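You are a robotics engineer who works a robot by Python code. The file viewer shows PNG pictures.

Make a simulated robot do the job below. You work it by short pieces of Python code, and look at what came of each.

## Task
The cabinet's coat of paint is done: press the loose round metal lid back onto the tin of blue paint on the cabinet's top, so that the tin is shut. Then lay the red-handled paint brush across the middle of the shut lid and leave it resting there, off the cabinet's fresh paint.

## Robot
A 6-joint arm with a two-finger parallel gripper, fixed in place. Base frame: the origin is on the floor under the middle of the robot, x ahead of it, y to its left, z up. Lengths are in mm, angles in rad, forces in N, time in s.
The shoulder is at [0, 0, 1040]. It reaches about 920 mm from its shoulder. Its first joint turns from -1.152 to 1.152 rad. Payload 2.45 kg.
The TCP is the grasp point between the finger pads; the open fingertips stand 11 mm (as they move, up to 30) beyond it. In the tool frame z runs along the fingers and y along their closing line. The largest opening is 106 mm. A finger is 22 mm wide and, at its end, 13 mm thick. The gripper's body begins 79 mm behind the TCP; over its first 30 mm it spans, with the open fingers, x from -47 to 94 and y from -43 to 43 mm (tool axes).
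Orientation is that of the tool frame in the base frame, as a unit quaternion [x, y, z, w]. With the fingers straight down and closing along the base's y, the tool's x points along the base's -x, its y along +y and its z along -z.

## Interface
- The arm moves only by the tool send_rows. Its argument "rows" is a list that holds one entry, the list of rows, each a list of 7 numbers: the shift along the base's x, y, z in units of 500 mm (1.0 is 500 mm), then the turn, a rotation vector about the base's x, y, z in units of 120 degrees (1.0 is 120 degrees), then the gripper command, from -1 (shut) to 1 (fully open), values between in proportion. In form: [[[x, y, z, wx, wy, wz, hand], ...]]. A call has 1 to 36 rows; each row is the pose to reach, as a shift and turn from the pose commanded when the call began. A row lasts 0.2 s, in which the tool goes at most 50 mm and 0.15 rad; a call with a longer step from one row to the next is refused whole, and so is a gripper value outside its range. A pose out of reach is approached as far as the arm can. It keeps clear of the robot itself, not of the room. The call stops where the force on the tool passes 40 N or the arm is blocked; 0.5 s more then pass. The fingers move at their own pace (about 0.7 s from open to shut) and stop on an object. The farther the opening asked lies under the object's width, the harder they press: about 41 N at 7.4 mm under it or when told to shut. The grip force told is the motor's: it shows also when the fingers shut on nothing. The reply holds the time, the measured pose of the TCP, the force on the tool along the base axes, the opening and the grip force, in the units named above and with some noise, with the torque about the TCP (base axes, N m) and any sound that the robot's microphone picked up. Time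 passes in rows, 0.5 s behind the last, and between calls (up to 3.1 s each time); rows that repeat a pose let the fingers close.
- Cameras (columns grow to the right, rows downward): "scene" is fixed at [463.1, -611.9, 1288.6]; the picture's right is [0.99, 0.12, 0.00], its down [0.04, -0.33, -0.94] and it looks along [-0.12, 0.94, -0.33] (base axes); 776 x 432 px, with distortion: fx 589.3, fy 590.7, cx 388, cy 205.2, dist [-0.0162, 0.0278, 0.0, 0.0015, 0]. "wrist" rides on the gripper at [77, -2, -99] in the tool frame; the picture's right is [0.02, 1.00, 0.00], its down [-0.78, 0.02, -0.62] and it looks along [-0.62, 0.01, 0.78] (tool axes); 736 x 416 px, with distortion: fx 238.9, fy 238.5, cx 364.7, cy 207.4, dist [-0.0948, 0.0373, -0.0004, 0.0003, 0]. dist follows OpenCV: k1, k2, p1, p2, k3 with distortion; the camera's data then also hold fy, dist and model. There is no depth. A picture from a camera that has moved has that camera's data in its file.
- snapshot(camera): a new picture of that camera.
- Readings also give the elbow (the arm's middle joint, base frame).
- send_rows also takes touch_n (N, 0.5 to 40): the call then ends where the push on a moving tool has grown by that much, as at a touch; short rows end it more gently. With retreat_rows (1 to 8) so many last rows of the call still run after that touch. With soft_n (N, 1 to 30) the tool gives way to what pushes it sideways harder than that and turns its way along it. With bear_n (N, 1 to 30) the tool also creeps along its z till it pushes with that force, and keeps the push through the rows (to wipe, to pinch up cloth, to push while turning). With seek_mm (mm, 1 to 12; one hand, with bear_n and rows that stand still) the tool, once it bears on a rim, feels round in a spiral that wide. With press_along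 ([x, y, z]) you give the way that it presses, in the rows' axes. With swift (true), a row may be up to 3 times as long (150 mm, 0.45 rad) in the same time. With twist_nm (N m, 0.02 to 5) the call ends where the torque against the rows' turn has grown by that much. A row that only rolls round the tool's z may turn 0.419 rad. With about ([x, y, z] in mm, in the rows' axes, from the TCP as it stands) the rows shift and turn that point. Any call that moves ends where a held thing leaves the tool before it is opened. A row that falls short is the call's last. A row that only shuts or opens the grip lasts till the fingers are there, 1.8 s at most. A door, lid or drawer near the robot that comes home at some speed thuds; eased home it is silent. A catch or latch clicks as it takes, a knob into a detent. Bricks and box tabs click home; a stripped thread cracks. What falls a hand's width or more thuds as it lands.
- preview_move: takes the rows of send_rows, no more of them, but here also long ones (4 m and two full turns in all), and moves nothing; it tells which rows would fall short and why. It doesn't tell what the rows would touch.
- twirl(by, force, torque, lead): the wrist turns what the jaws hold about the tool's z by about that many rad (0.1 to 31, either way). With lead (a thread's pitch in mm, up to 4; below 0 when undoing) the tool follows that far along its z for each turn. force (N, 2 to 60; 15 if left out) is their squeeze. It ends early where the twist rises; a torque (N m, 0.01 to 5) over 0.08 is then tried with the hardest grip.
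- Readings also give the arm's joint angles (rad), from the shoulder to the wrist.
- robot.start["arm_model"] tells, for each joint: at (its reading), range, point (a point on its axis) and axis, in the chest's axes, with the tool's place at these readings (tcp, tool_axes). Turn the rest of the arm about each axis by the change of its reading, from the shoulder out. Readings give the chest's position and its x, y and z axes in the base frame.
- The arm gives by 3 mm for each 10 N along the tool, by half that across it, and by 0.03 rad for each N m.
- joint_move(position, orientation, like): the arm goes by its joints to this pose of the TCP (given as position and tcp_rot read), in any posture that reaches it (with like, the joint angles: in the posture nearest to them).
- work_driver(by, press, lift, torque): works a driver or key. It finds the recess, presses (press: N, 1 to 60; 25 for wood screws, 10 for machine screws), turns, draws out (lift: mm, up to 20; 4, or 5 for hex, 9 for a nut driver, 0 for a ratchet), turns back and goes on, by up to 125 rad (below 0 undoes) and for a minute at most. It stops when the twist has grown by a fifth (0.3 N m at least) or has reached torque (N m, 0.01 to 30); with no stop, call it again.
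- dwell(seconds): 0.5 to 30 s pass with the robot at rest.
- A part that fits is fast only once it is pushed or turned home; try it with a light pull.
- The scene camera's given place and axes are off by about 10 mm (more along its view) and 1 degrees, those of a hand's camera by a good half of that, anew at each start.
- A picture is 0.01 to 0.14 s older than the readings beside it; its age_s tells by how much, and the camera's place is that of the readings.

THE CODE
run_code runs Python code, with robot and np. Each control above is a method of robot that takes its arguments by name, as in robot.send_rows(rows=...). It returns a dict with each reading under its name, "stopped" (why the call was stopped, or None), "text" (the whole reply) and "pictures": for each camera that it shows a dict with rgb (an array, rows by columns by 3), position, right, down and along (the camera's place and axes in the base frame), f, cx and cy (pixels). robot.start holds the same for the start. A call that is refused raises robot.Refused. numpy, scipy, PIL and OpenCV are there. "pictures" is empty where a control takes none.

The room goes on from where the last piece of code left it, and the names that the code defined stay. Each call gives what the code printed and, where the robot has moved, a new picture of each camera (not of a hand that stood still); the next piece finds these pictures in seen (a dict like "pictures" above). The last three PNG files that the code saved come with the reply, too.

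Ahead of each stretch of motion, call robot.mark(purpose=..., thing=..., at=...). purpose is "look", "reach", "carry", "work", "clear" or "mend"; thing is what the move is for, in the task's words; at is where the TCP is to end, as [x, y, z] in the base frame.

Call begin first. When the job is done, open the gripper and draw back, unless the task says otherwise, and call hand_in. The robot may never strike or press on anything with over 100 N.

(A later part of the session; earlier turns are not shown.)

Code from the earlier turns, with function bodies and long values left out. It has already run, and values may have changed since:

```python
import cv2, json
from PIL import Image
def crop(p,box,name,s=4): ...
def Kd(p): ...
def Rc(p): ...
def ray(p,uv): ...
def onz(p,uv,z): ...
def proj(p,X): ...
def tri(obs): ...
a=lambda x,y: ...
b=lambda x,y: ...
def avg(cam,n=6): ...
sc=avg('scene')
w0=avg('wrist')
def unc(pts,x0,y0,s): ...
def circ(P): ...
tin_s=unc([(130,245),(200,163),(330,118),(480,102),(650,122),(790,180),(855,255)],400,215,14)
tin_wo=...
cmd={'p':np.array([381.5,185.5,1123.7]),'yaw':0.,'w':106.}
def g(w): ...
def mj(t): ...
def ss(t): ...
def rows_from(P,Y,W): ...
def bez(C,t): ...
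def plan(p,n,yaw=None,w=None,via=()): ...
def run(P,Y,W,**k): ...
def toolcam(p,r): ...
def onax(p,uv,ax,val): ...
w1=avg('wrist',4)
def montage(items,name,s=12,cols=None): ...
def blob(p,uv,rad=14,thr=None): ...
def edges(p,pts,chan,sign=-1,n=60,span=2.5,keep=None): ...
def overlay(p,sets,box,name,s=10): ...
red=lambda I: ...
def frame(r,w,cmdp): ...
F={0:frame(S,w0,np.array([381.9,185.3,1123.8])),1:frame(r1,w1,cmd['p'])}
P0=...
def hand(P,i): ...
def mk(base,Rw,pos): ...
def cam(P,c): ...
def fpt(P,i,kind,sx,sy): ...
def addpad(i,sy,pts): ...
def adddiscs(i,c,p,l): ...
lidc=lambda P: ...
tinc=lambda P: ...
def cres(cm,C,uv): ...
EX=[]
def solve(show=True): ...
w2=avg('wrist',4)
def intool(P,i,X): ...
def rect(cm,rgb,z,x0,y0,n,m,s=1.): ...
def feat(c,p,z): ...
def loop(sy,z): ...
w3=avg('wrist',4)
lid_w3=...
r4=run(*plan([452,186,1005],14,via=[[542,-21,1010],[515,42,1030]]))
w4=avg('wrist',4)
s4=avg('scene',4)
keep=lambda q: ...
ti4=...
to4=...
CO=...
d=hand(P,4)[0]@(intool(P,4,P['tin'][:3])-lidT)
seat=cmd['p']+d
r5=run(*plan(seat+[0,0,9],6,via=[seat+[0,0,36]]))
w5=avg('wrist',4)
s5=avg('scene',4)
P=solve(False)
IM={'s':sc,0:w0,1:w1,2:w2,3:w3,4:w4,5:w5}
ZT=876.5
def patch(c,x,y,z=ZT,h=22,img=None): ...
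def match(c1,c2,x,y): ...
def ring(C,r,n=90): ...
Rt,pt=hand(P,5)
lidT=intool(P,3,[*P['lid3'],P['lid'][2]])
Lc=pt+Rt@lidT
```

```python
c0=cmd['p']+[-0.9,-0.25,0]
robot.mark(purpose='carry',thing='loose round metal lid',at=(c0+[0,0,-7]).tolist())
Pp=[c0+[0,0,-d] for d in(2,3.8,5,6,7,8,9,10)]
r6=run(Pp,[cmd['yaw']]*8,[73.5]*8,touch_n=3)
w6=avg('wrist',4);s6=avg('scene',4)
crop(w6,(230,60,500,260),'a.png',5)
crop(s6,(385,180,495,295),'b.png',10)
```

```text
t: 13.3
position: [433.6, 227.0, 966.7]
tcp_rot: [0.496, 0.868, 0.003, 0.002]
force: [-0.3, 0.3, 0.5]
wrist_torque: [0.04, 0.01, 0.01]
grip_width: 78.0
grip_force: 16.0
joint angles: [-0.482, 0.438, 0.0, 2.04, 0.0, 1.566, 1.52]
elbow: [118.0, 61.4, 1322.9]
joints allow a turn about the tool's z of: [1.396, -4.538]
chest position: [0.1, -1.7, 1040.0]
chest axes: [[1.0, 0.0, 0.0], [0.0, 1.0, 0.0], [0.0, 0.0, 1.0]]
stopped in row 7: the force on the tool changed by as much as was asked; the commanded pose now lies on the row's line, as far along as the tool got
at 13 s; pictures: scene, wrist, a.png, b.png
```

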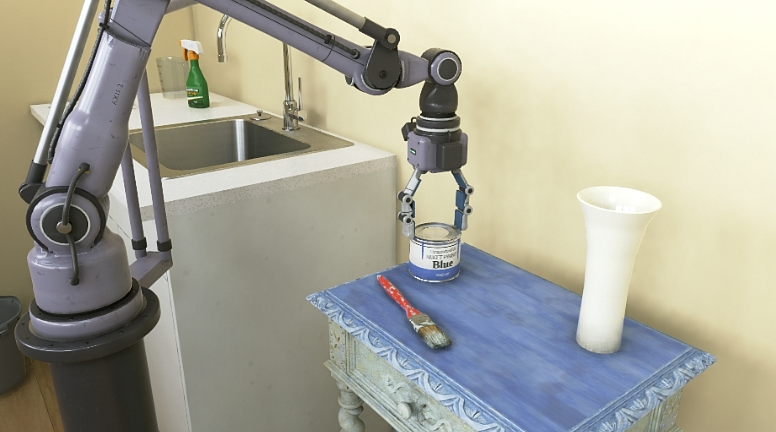

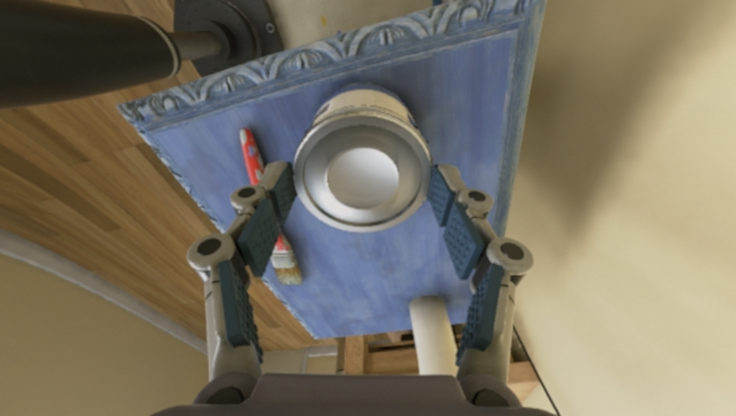

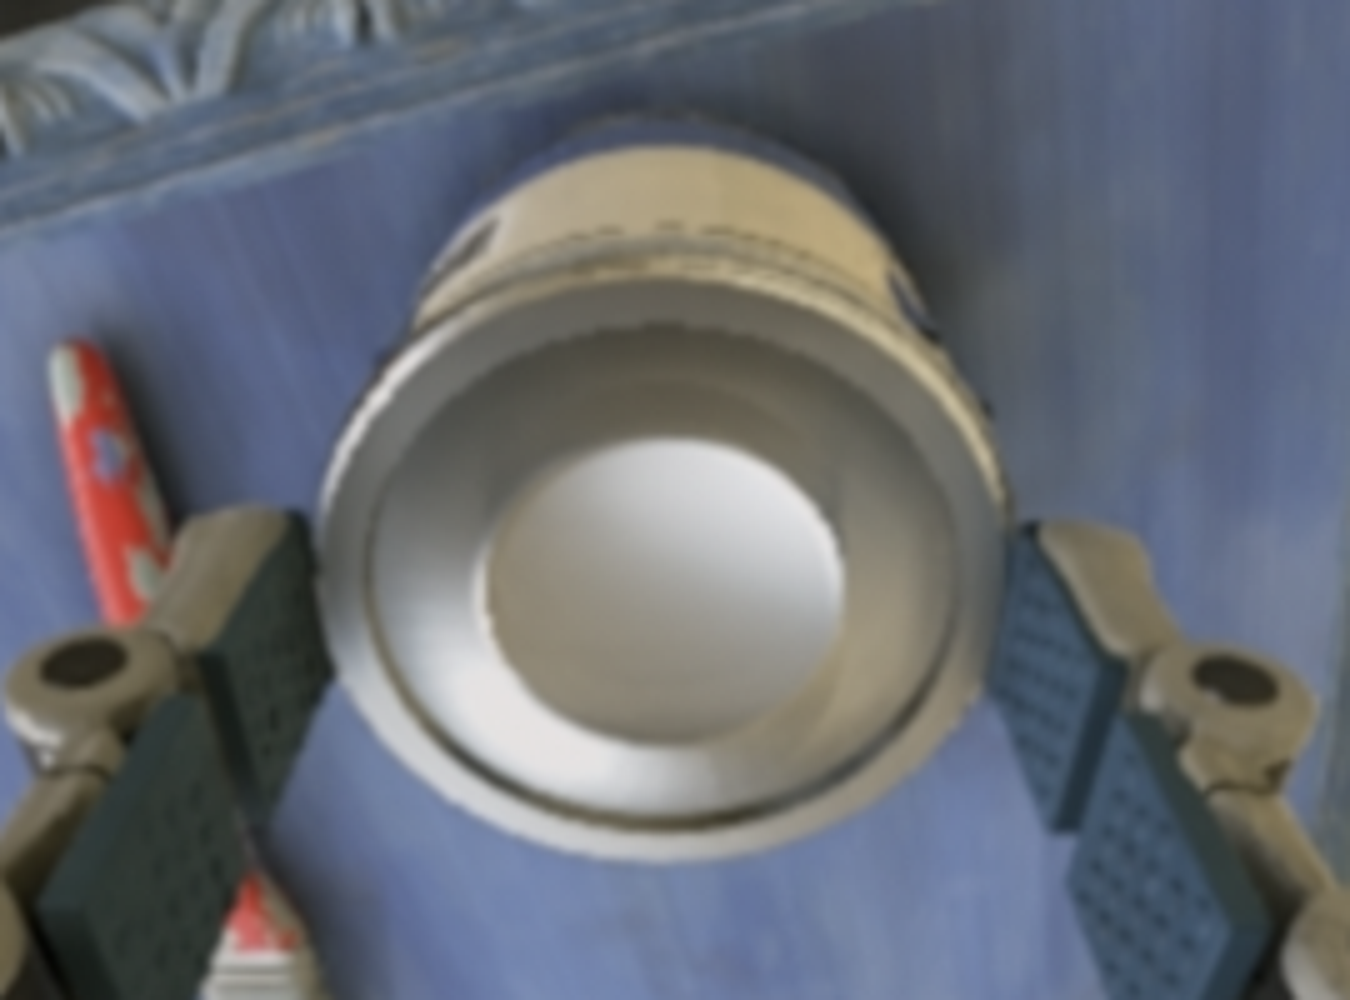

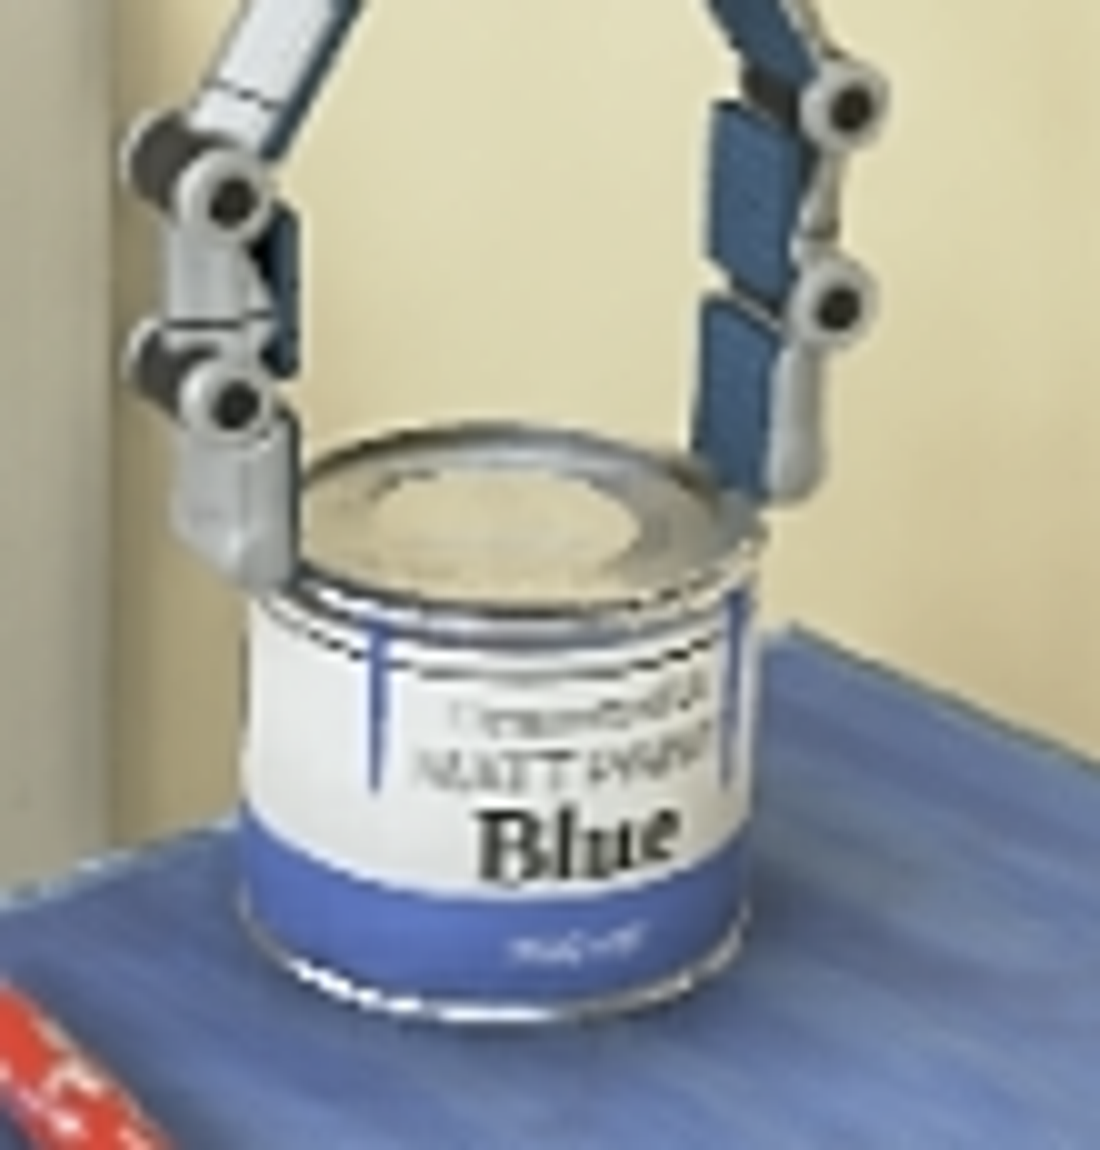

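```python
cmd['p']=np.array([c0[0],c0[1],966.4])
robot.mark(purpose='clear',thing='loose round metal lid',at=[c0[0],c0[1],982])
z=lambda v:np.array([c0[0],c0[1],v])
r7=run([z(966.4),z(966.4),z(968),z(976),z(982),z(982),z(982),z(982)],[cmd['yaw']]*8,[85,85,85,85,85,0,0,0])
w7=avg('wrist',4);s7=avg('scene',6)
crop(w7,(230,60,500,260),'a.png',5)
crop(s7,(385,180,495,295),'b.png',10)
```

```text
t: 16.2
position: [433.5, 227.1, 981.4]
tcp_rot: [0.496, 0.868, 0.003, 0.002]
force: [0.2, -0.2, 0.8]
mean force: [-0.28, -0.09, 0.1]
wrist_torque: [-0.01, 0.0, 0.0]
grip_width: 0.0
grip_force: 31.9
joint angles: [-0.482, 0.414, 0.0, 1.991, 0.0, 1.566, 1.52]
elbow: [111.2, 53.4, 1326.9]
joints allow a turn about the tool's z of: [1.396, -4.538]
chest position: [0.1, -1.7, 1040.0]
chest axes: [[1.0, 0.0, 0.0], [0.0, 1.0, 0.0], [0.0, 0.0, 1.0]]
at 16 s; pictures: scene, wrist, a.png, b.png
```

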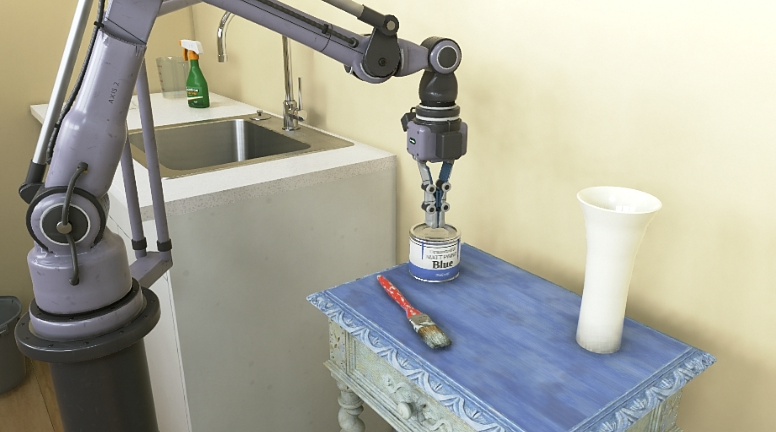

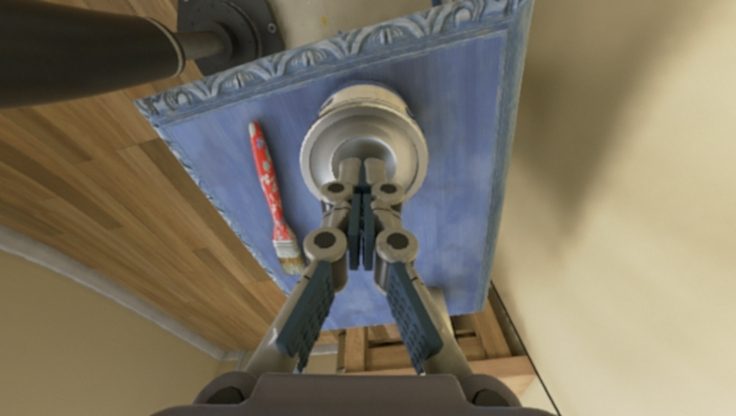

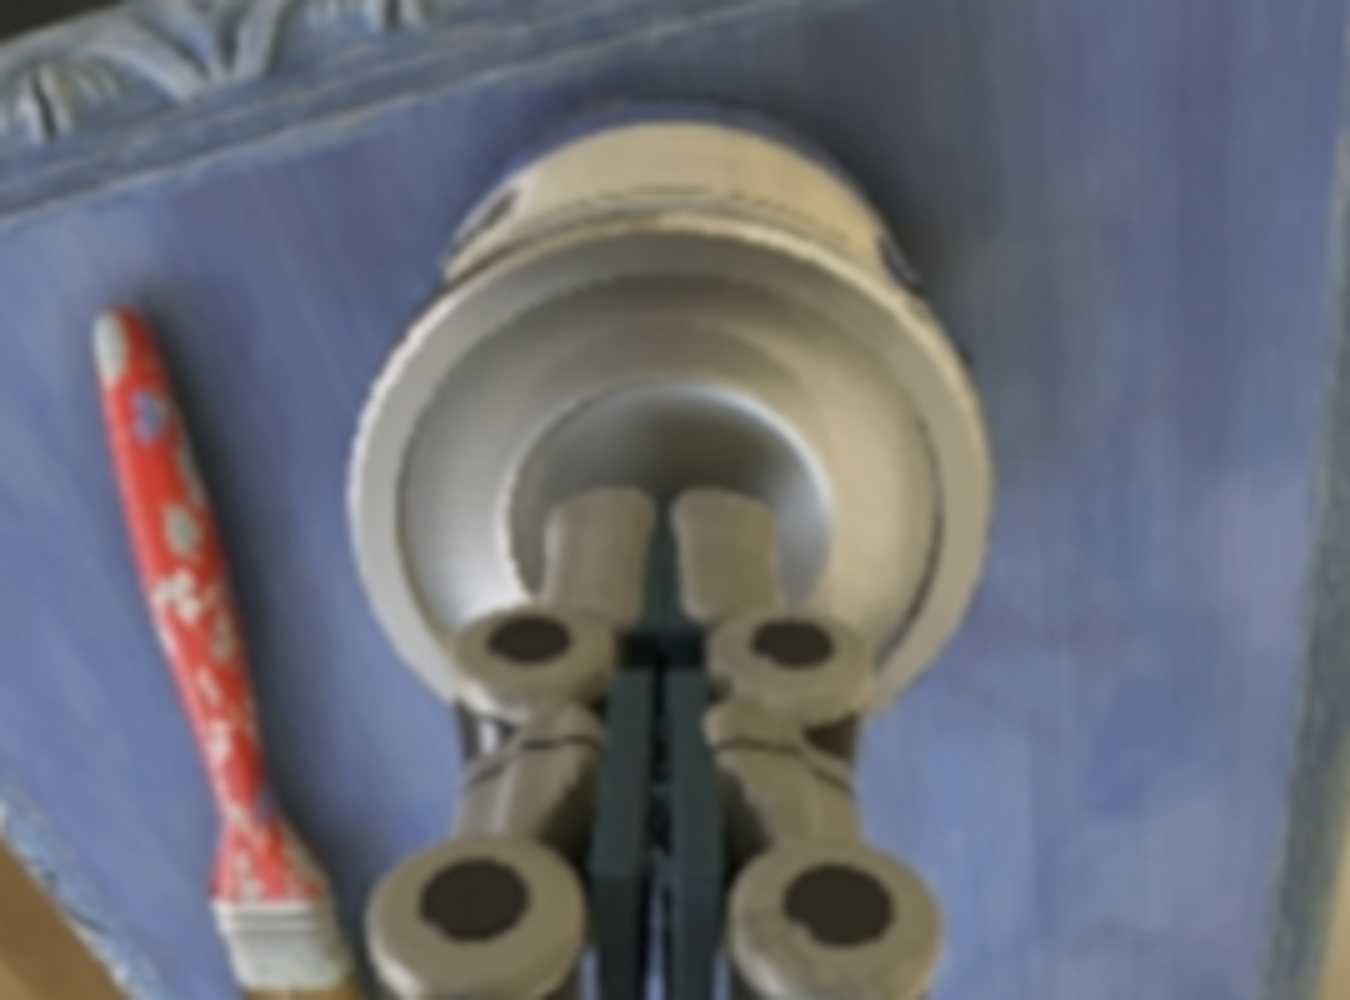

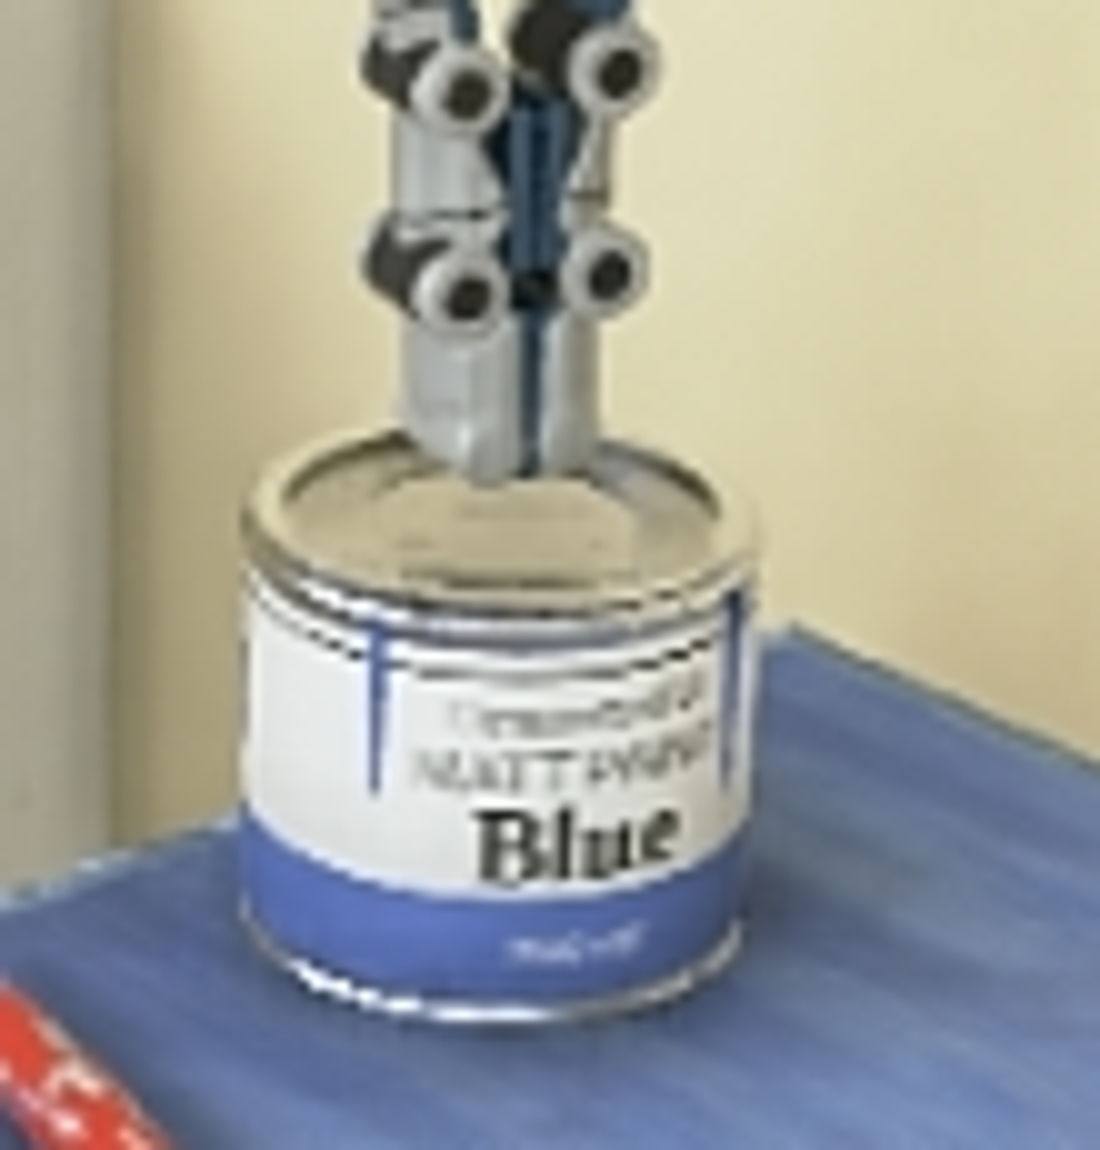

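```python
z=lambda v:np.array([c0[0]+.5,c0[1]-.3,v])
robot.mark(purpose='work',thing='round metal lid on the tin of blue paint',at=z(968).tolist())
zs=[979,975,972,969.5,967,965,965,965]
r8=run([z(v) for v in zs],[cmd['yaw']]*len(zs),[0]*len(zs))
w8=avg('wrist',4);s8=avg('scene',6)
crop(w8,(230,60,500,260),'a.png',5)
crop(s8,(385,180,495,295),'b.png',10)
```

```text
t: 17.9
position: [433.0, 226.7, 972.9]
tcp_rot: [0.496, 0.868, 0.003, 0.002]
force: [-0.3, 1.1, 21.4]
mean force: [-0.17, 0.09, 21.18]
wrist_torque: [-0.01, 0.03, 0.04]
grip_width: 0.0
grip_force: 35.2
joint angles: [-0.48, 0.428, 0.0, 2.021, 0.0, 1.566, 1.518]
elbow: [116.1, 61.1, 1321.5]
joints allow a turn about the tool's z of: [1.396, -4.538]
chest position: [-0.1, -1.8, 1040.0]
chest axes: [[1.0, 0.0, 0.0002], [0.0, 1.0, 0.0001], [-0.0002, -0.0001, 1.0]]
heard: snap
at 18 s; pictures: scene, wrist, a.png, b.png
```

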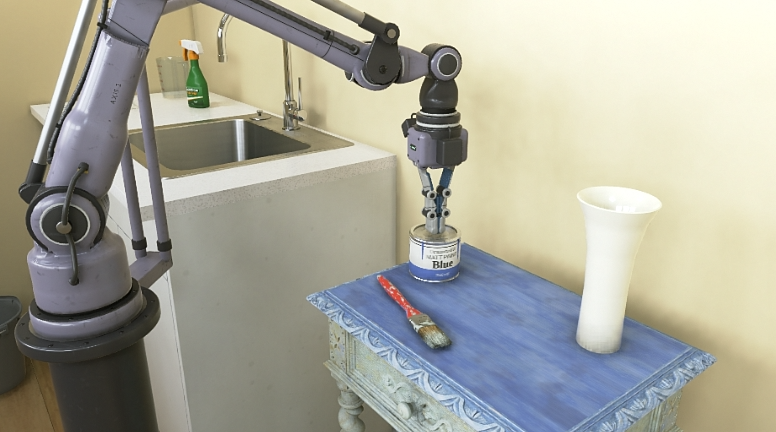

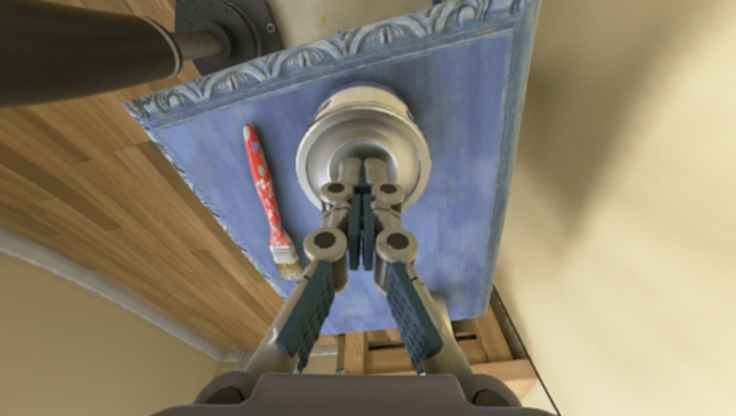

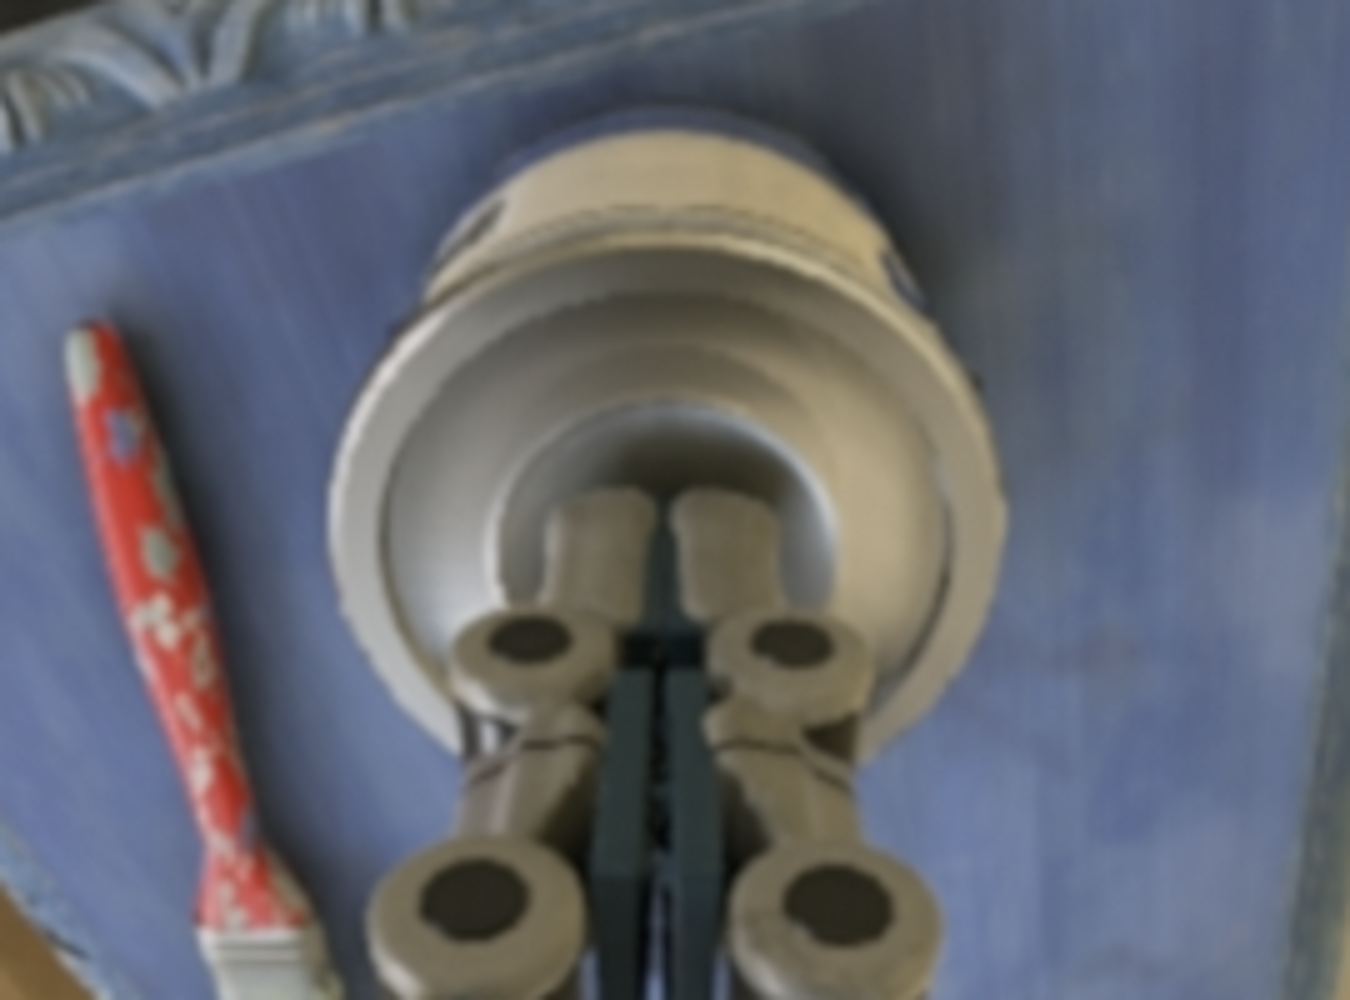

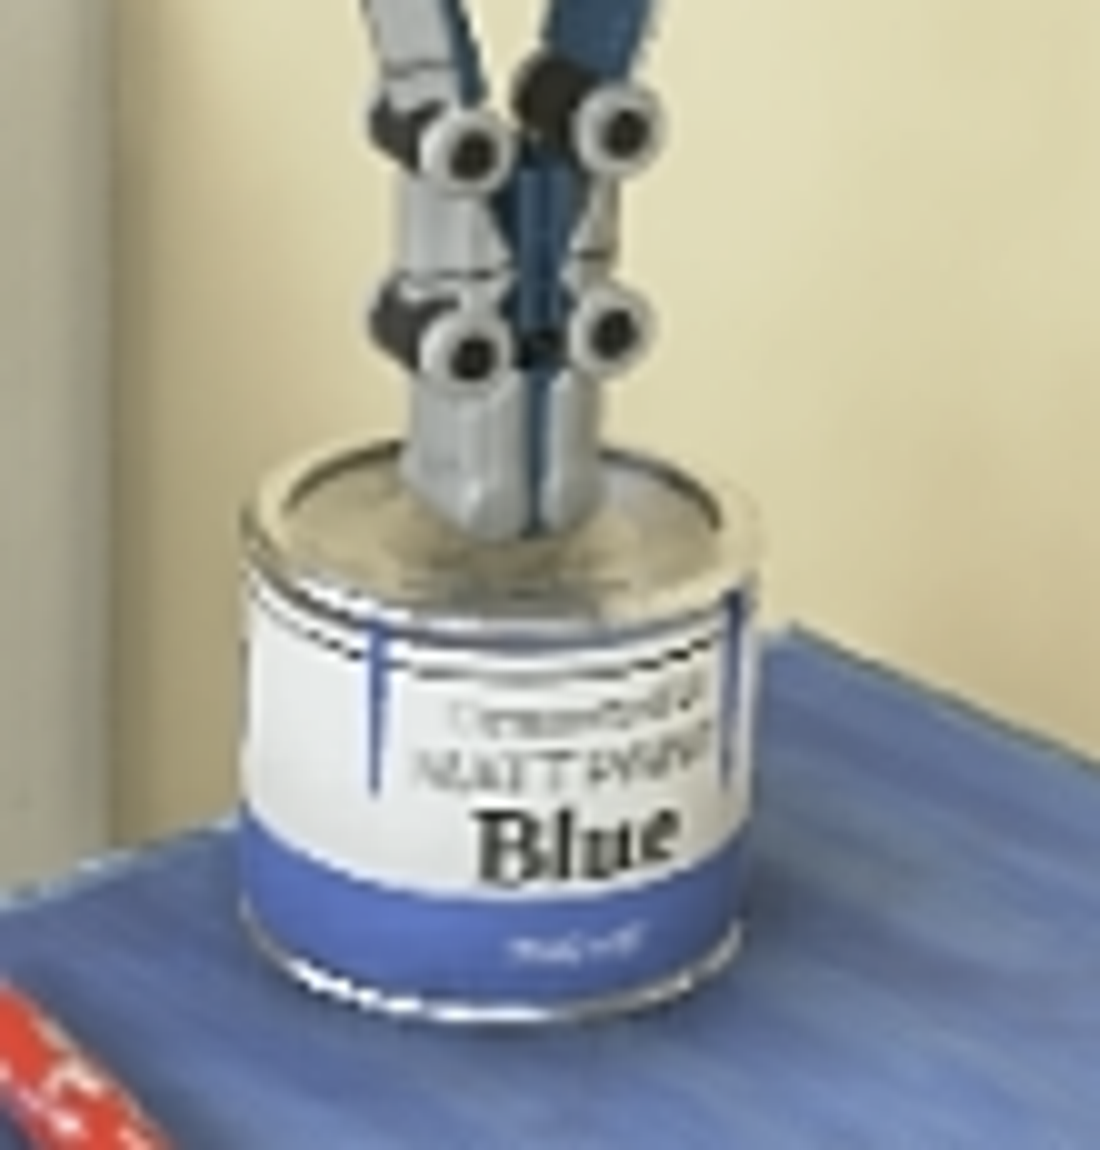

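```python
F[7]=frame(r7,w7,np.array([c0[0],c0[1],982]));IM[7]=w7;P0['zt7']=([29],3)
adddiscs(7,7,w7,list(unc([(529,637),(793,642)],230,60,5))+[None,None])
adddiscs(7,'s',s7,list(unc([(467,297),(611,275)],385,180,10))+[None,None])
r9=run([z(v) for v in(963,961,961)],[cmd['yaw']]*3,[0]*3)
s9=avg('scene',6)
montage([(s7,403,205,64,50),(s8,403,205,64,50),(s9,403,205,64,50),(sc,403,205,64,50)],'b.png',11,2)
P=solve(False);print(P['zt7'])
def rect2(c,z,ctr,ang,n=230,m=70,s=6):
    u=np.array([np.cos(ang),np.sin(ang)]);v=np.array([-u[1],u[0]])
    A,B=np.meshgrid((np.arange(n*s)+.5)/s-n/2,m/2-(np.arange(m*s)+.5)/s)
    XY=ctr+A.reshape(-1,1)*u+B.reshape(-1,1)*v
    uv=proj(cam(P,c),np.c_[XY,np.full(len(XY),z)]).astype(np.float32).reshape(m*s,n*s,2)
    I=cv2.remap(IM[c]['rgb'],uv[...,0],uv[...,1],cv2.INTER_CUBIC)
    for t in range(-110,111,10): cv2.circle(I,(int((t+n/2)*s),m*s//2),4 if t==0 else 2,(255,255,0),-1)
    return I
bc=np.array([404,101.]);ba=np.radians(-59.4)
Image.fromarray(np.vstack([rect2(c,884,bc,ba) for c in('s',0,7)])).save('a.png')
```

```text
reading [433.5, 227.1, 981.4] from cam [434.2 226.7 982.4] cmd [433.4 227.1 982. ] drot mrad [ 0.6 -1.8 -1. ]
dd -1 [335.6 187.5] 119
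dd 1 [388.1 188.3] 116
dd -1 [431.4 209.5] 12
dd 1 [445.5 207.1] 12
t: 18.6
position: [433.0, 226.7, 972.7]
tcp_rot: [0.496, 0.868, 0.003, 0.002]
force: [0.5, 0.7, 30.1]
wrist_torque: [0.0, -0.02, 0.01]
grip_width: 0.0
grip_force: 35.2
joint angles: [-0.48, 0.429, 0.0, 2.021, 0.0, 1.566, 1.518]
elbow: [116.1, 61.1, 1321.5]
joints allow a turn about the tool's z of: [1.396, -4.538]
chest position: [-0.2, -1.8, 1040.0]
chest axes: [[1.0, 0.0, 0.0003], [0.0, 1.0, 0.0002], [-0.0003, -0.0002, 1.0]]
[0.48, 0.86, 0.28, 0.24, 0.35, 0.38, 0.41, 0.94, 0.66, 0.28, 0.53, 0.21, 0.29, 0.4, 0.62, 0.05, 0.02]
[28.2]
at 19 s; pictures: scene, wrist, b.png, a.png
```

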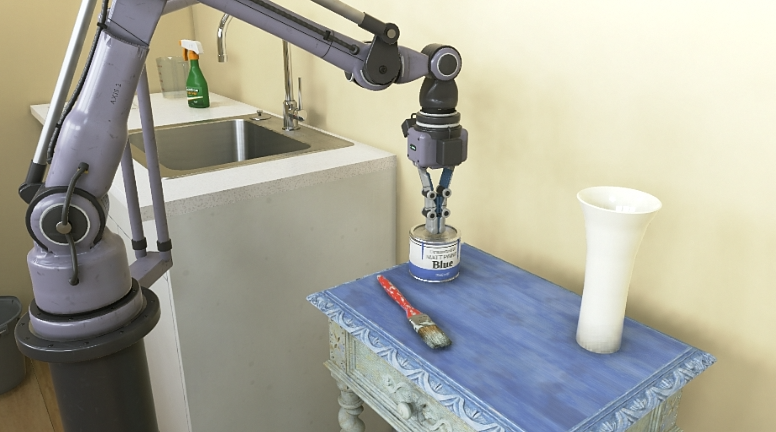

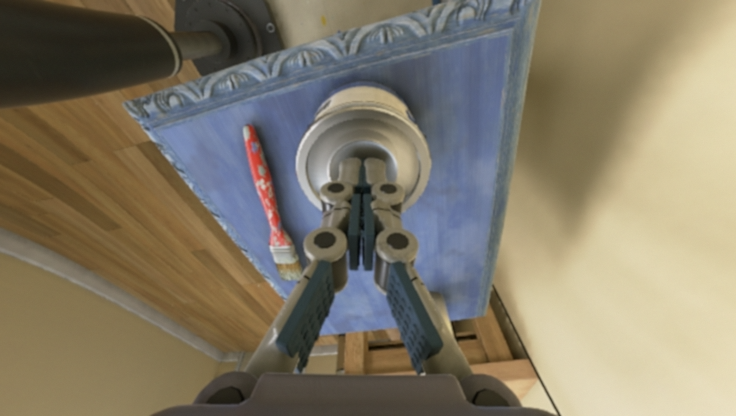

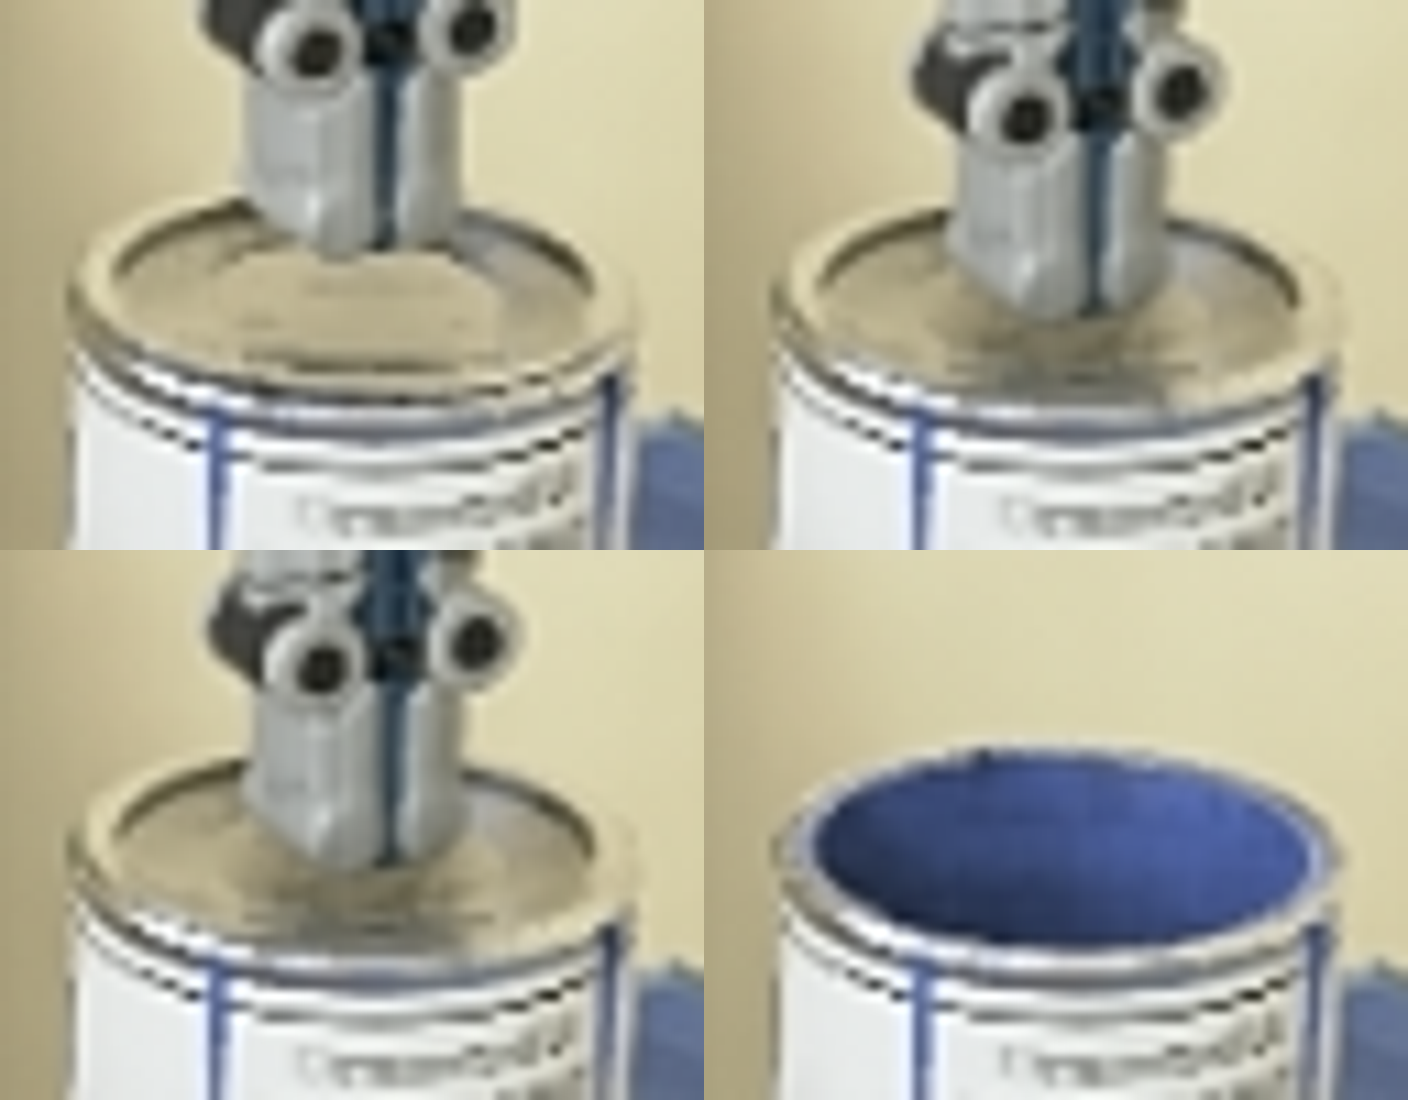

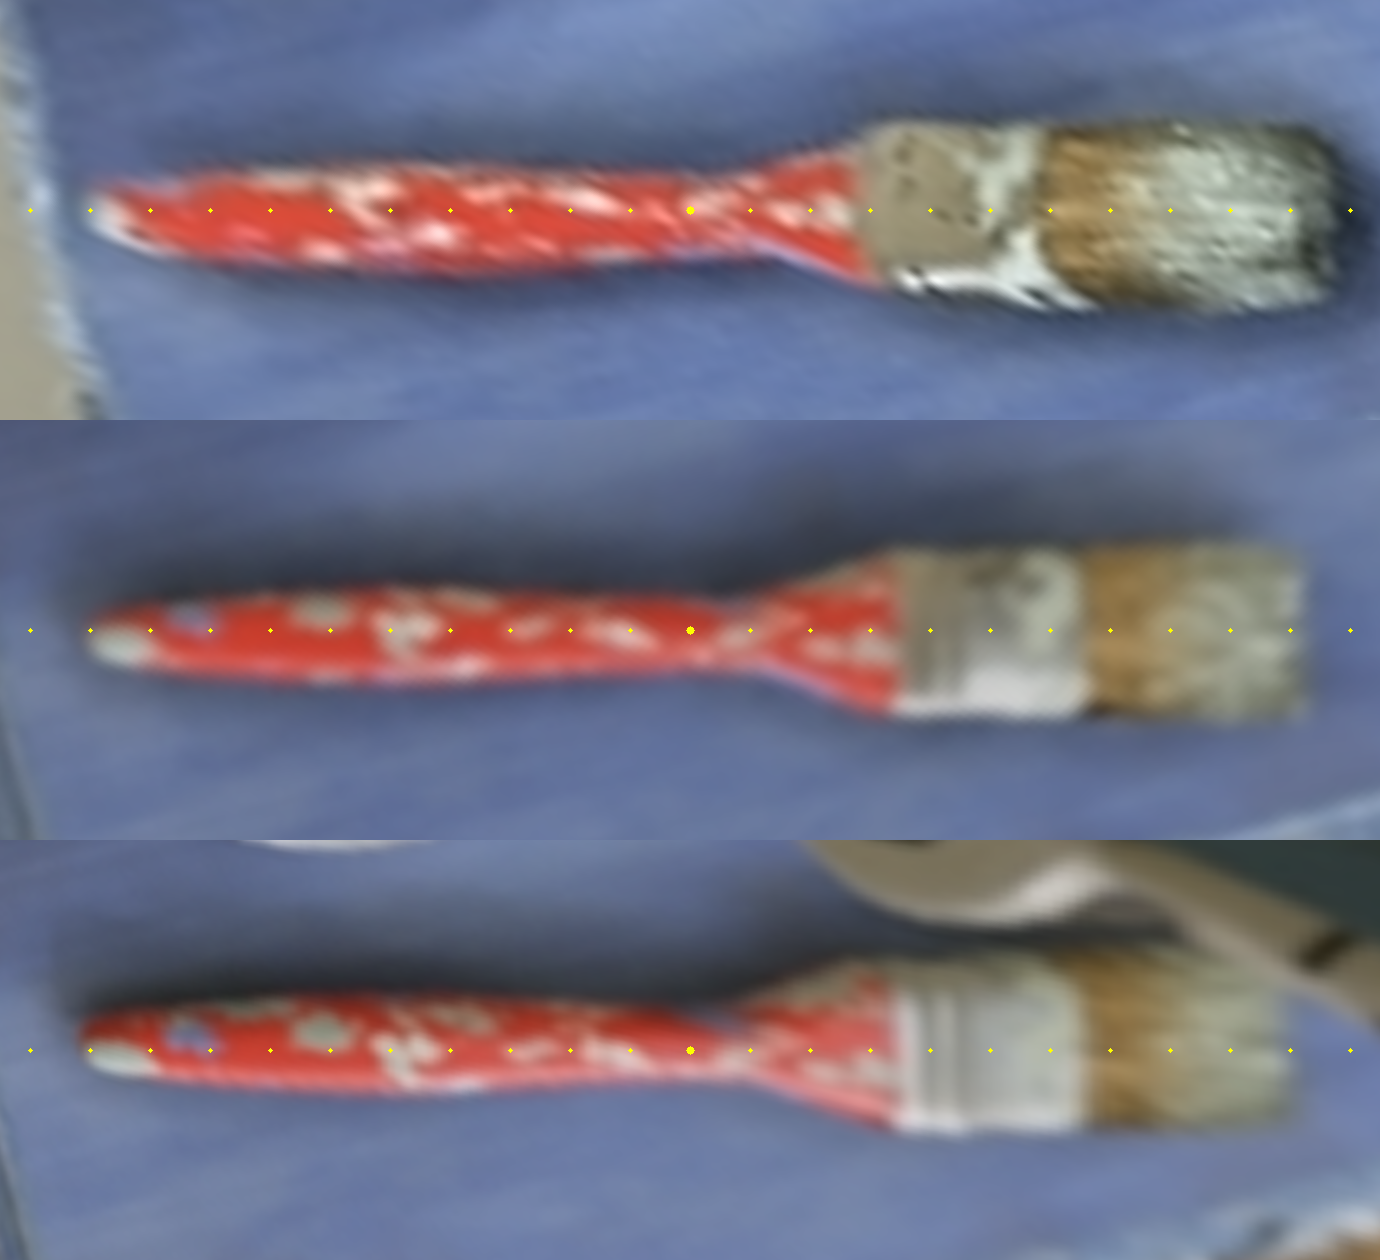

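```python
u=np.array([np.cos(ba),np.sin(ba)]);v=np.array([-u[1],u[0]])
gb=bc+2*u-0.7*v+[-0.5,-0.1]
tg=np.array([*gb,908.6]);print(tg)
robot.mark(purpose='reach',thing='red-handled paint brush',at=tg.tolist())
C=[z(978),z(1010),[*gb,1030],[*gb,950],tg]
T=np.sin(np.arange(1,12)/11*np.pi/2)
Pp=[z(968),z(978)]+[bez(C,t) for t in T]
for p in Pp: print(p,round(float(np.hypot(*(p[:2]-P['tin'][:2])))))
r10=run(Pp,[cmd['yaw']]*13,[0,0,0]+[36]*10)
w10=avg('wrist',4);s10=avg('scene',4)
crop(w10,(230,20,500,280),'a.png',5)
crop(s10,(360,210,490,365),'b.png',8)
```

```text
[403.9  98.8 908.6]
[433.9 226.8 968. ] 1
[433.9 226.8 978. ] 1
[430.9 214.  993.8] 13
[ 424.4  186.3 1001.9] 42
[ 417.4  156.2 1000.3] 73
[411.5 131.3 989.9] 98
[407.6 114.4 973.8] 116
[405.3 104.9 955.6] 125
[404.3 100.6 938.7] 130
[404.   99.2 925.1] 131
[403.9  98.9 915.7] 132
[403.9  98.8 910.3] 132
[403.9  98.8 908.6] 132
t: 21.5
position: [404.8, 100.8, 911.4]
tcp_rot: [0.495, 0.869, 0.001, 0.001]
force: [0.1, 0.7, 0.0]
wrist_torque: [0.0, 0.01, 0.0]
grip_width: 36.0
grip_force: 0.0
joint angles: [-0.241, 0.346, 0.0, 2.327, 0.0, 1.567, 1.278]
elbow: [102.6, 26.6, 1331.7]
joints allow a turn about the tool's z of: [1.745, -4.189]
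chest position: [0.1, -1.7, 1040.0]
chest axes: [[1.0, 0.0, 0.0], [0.0, 1.0, 0.0], [0.0, 0.0, 1.0]]
at 22 s; pictures: scene, wrist, a.png, b.png
```

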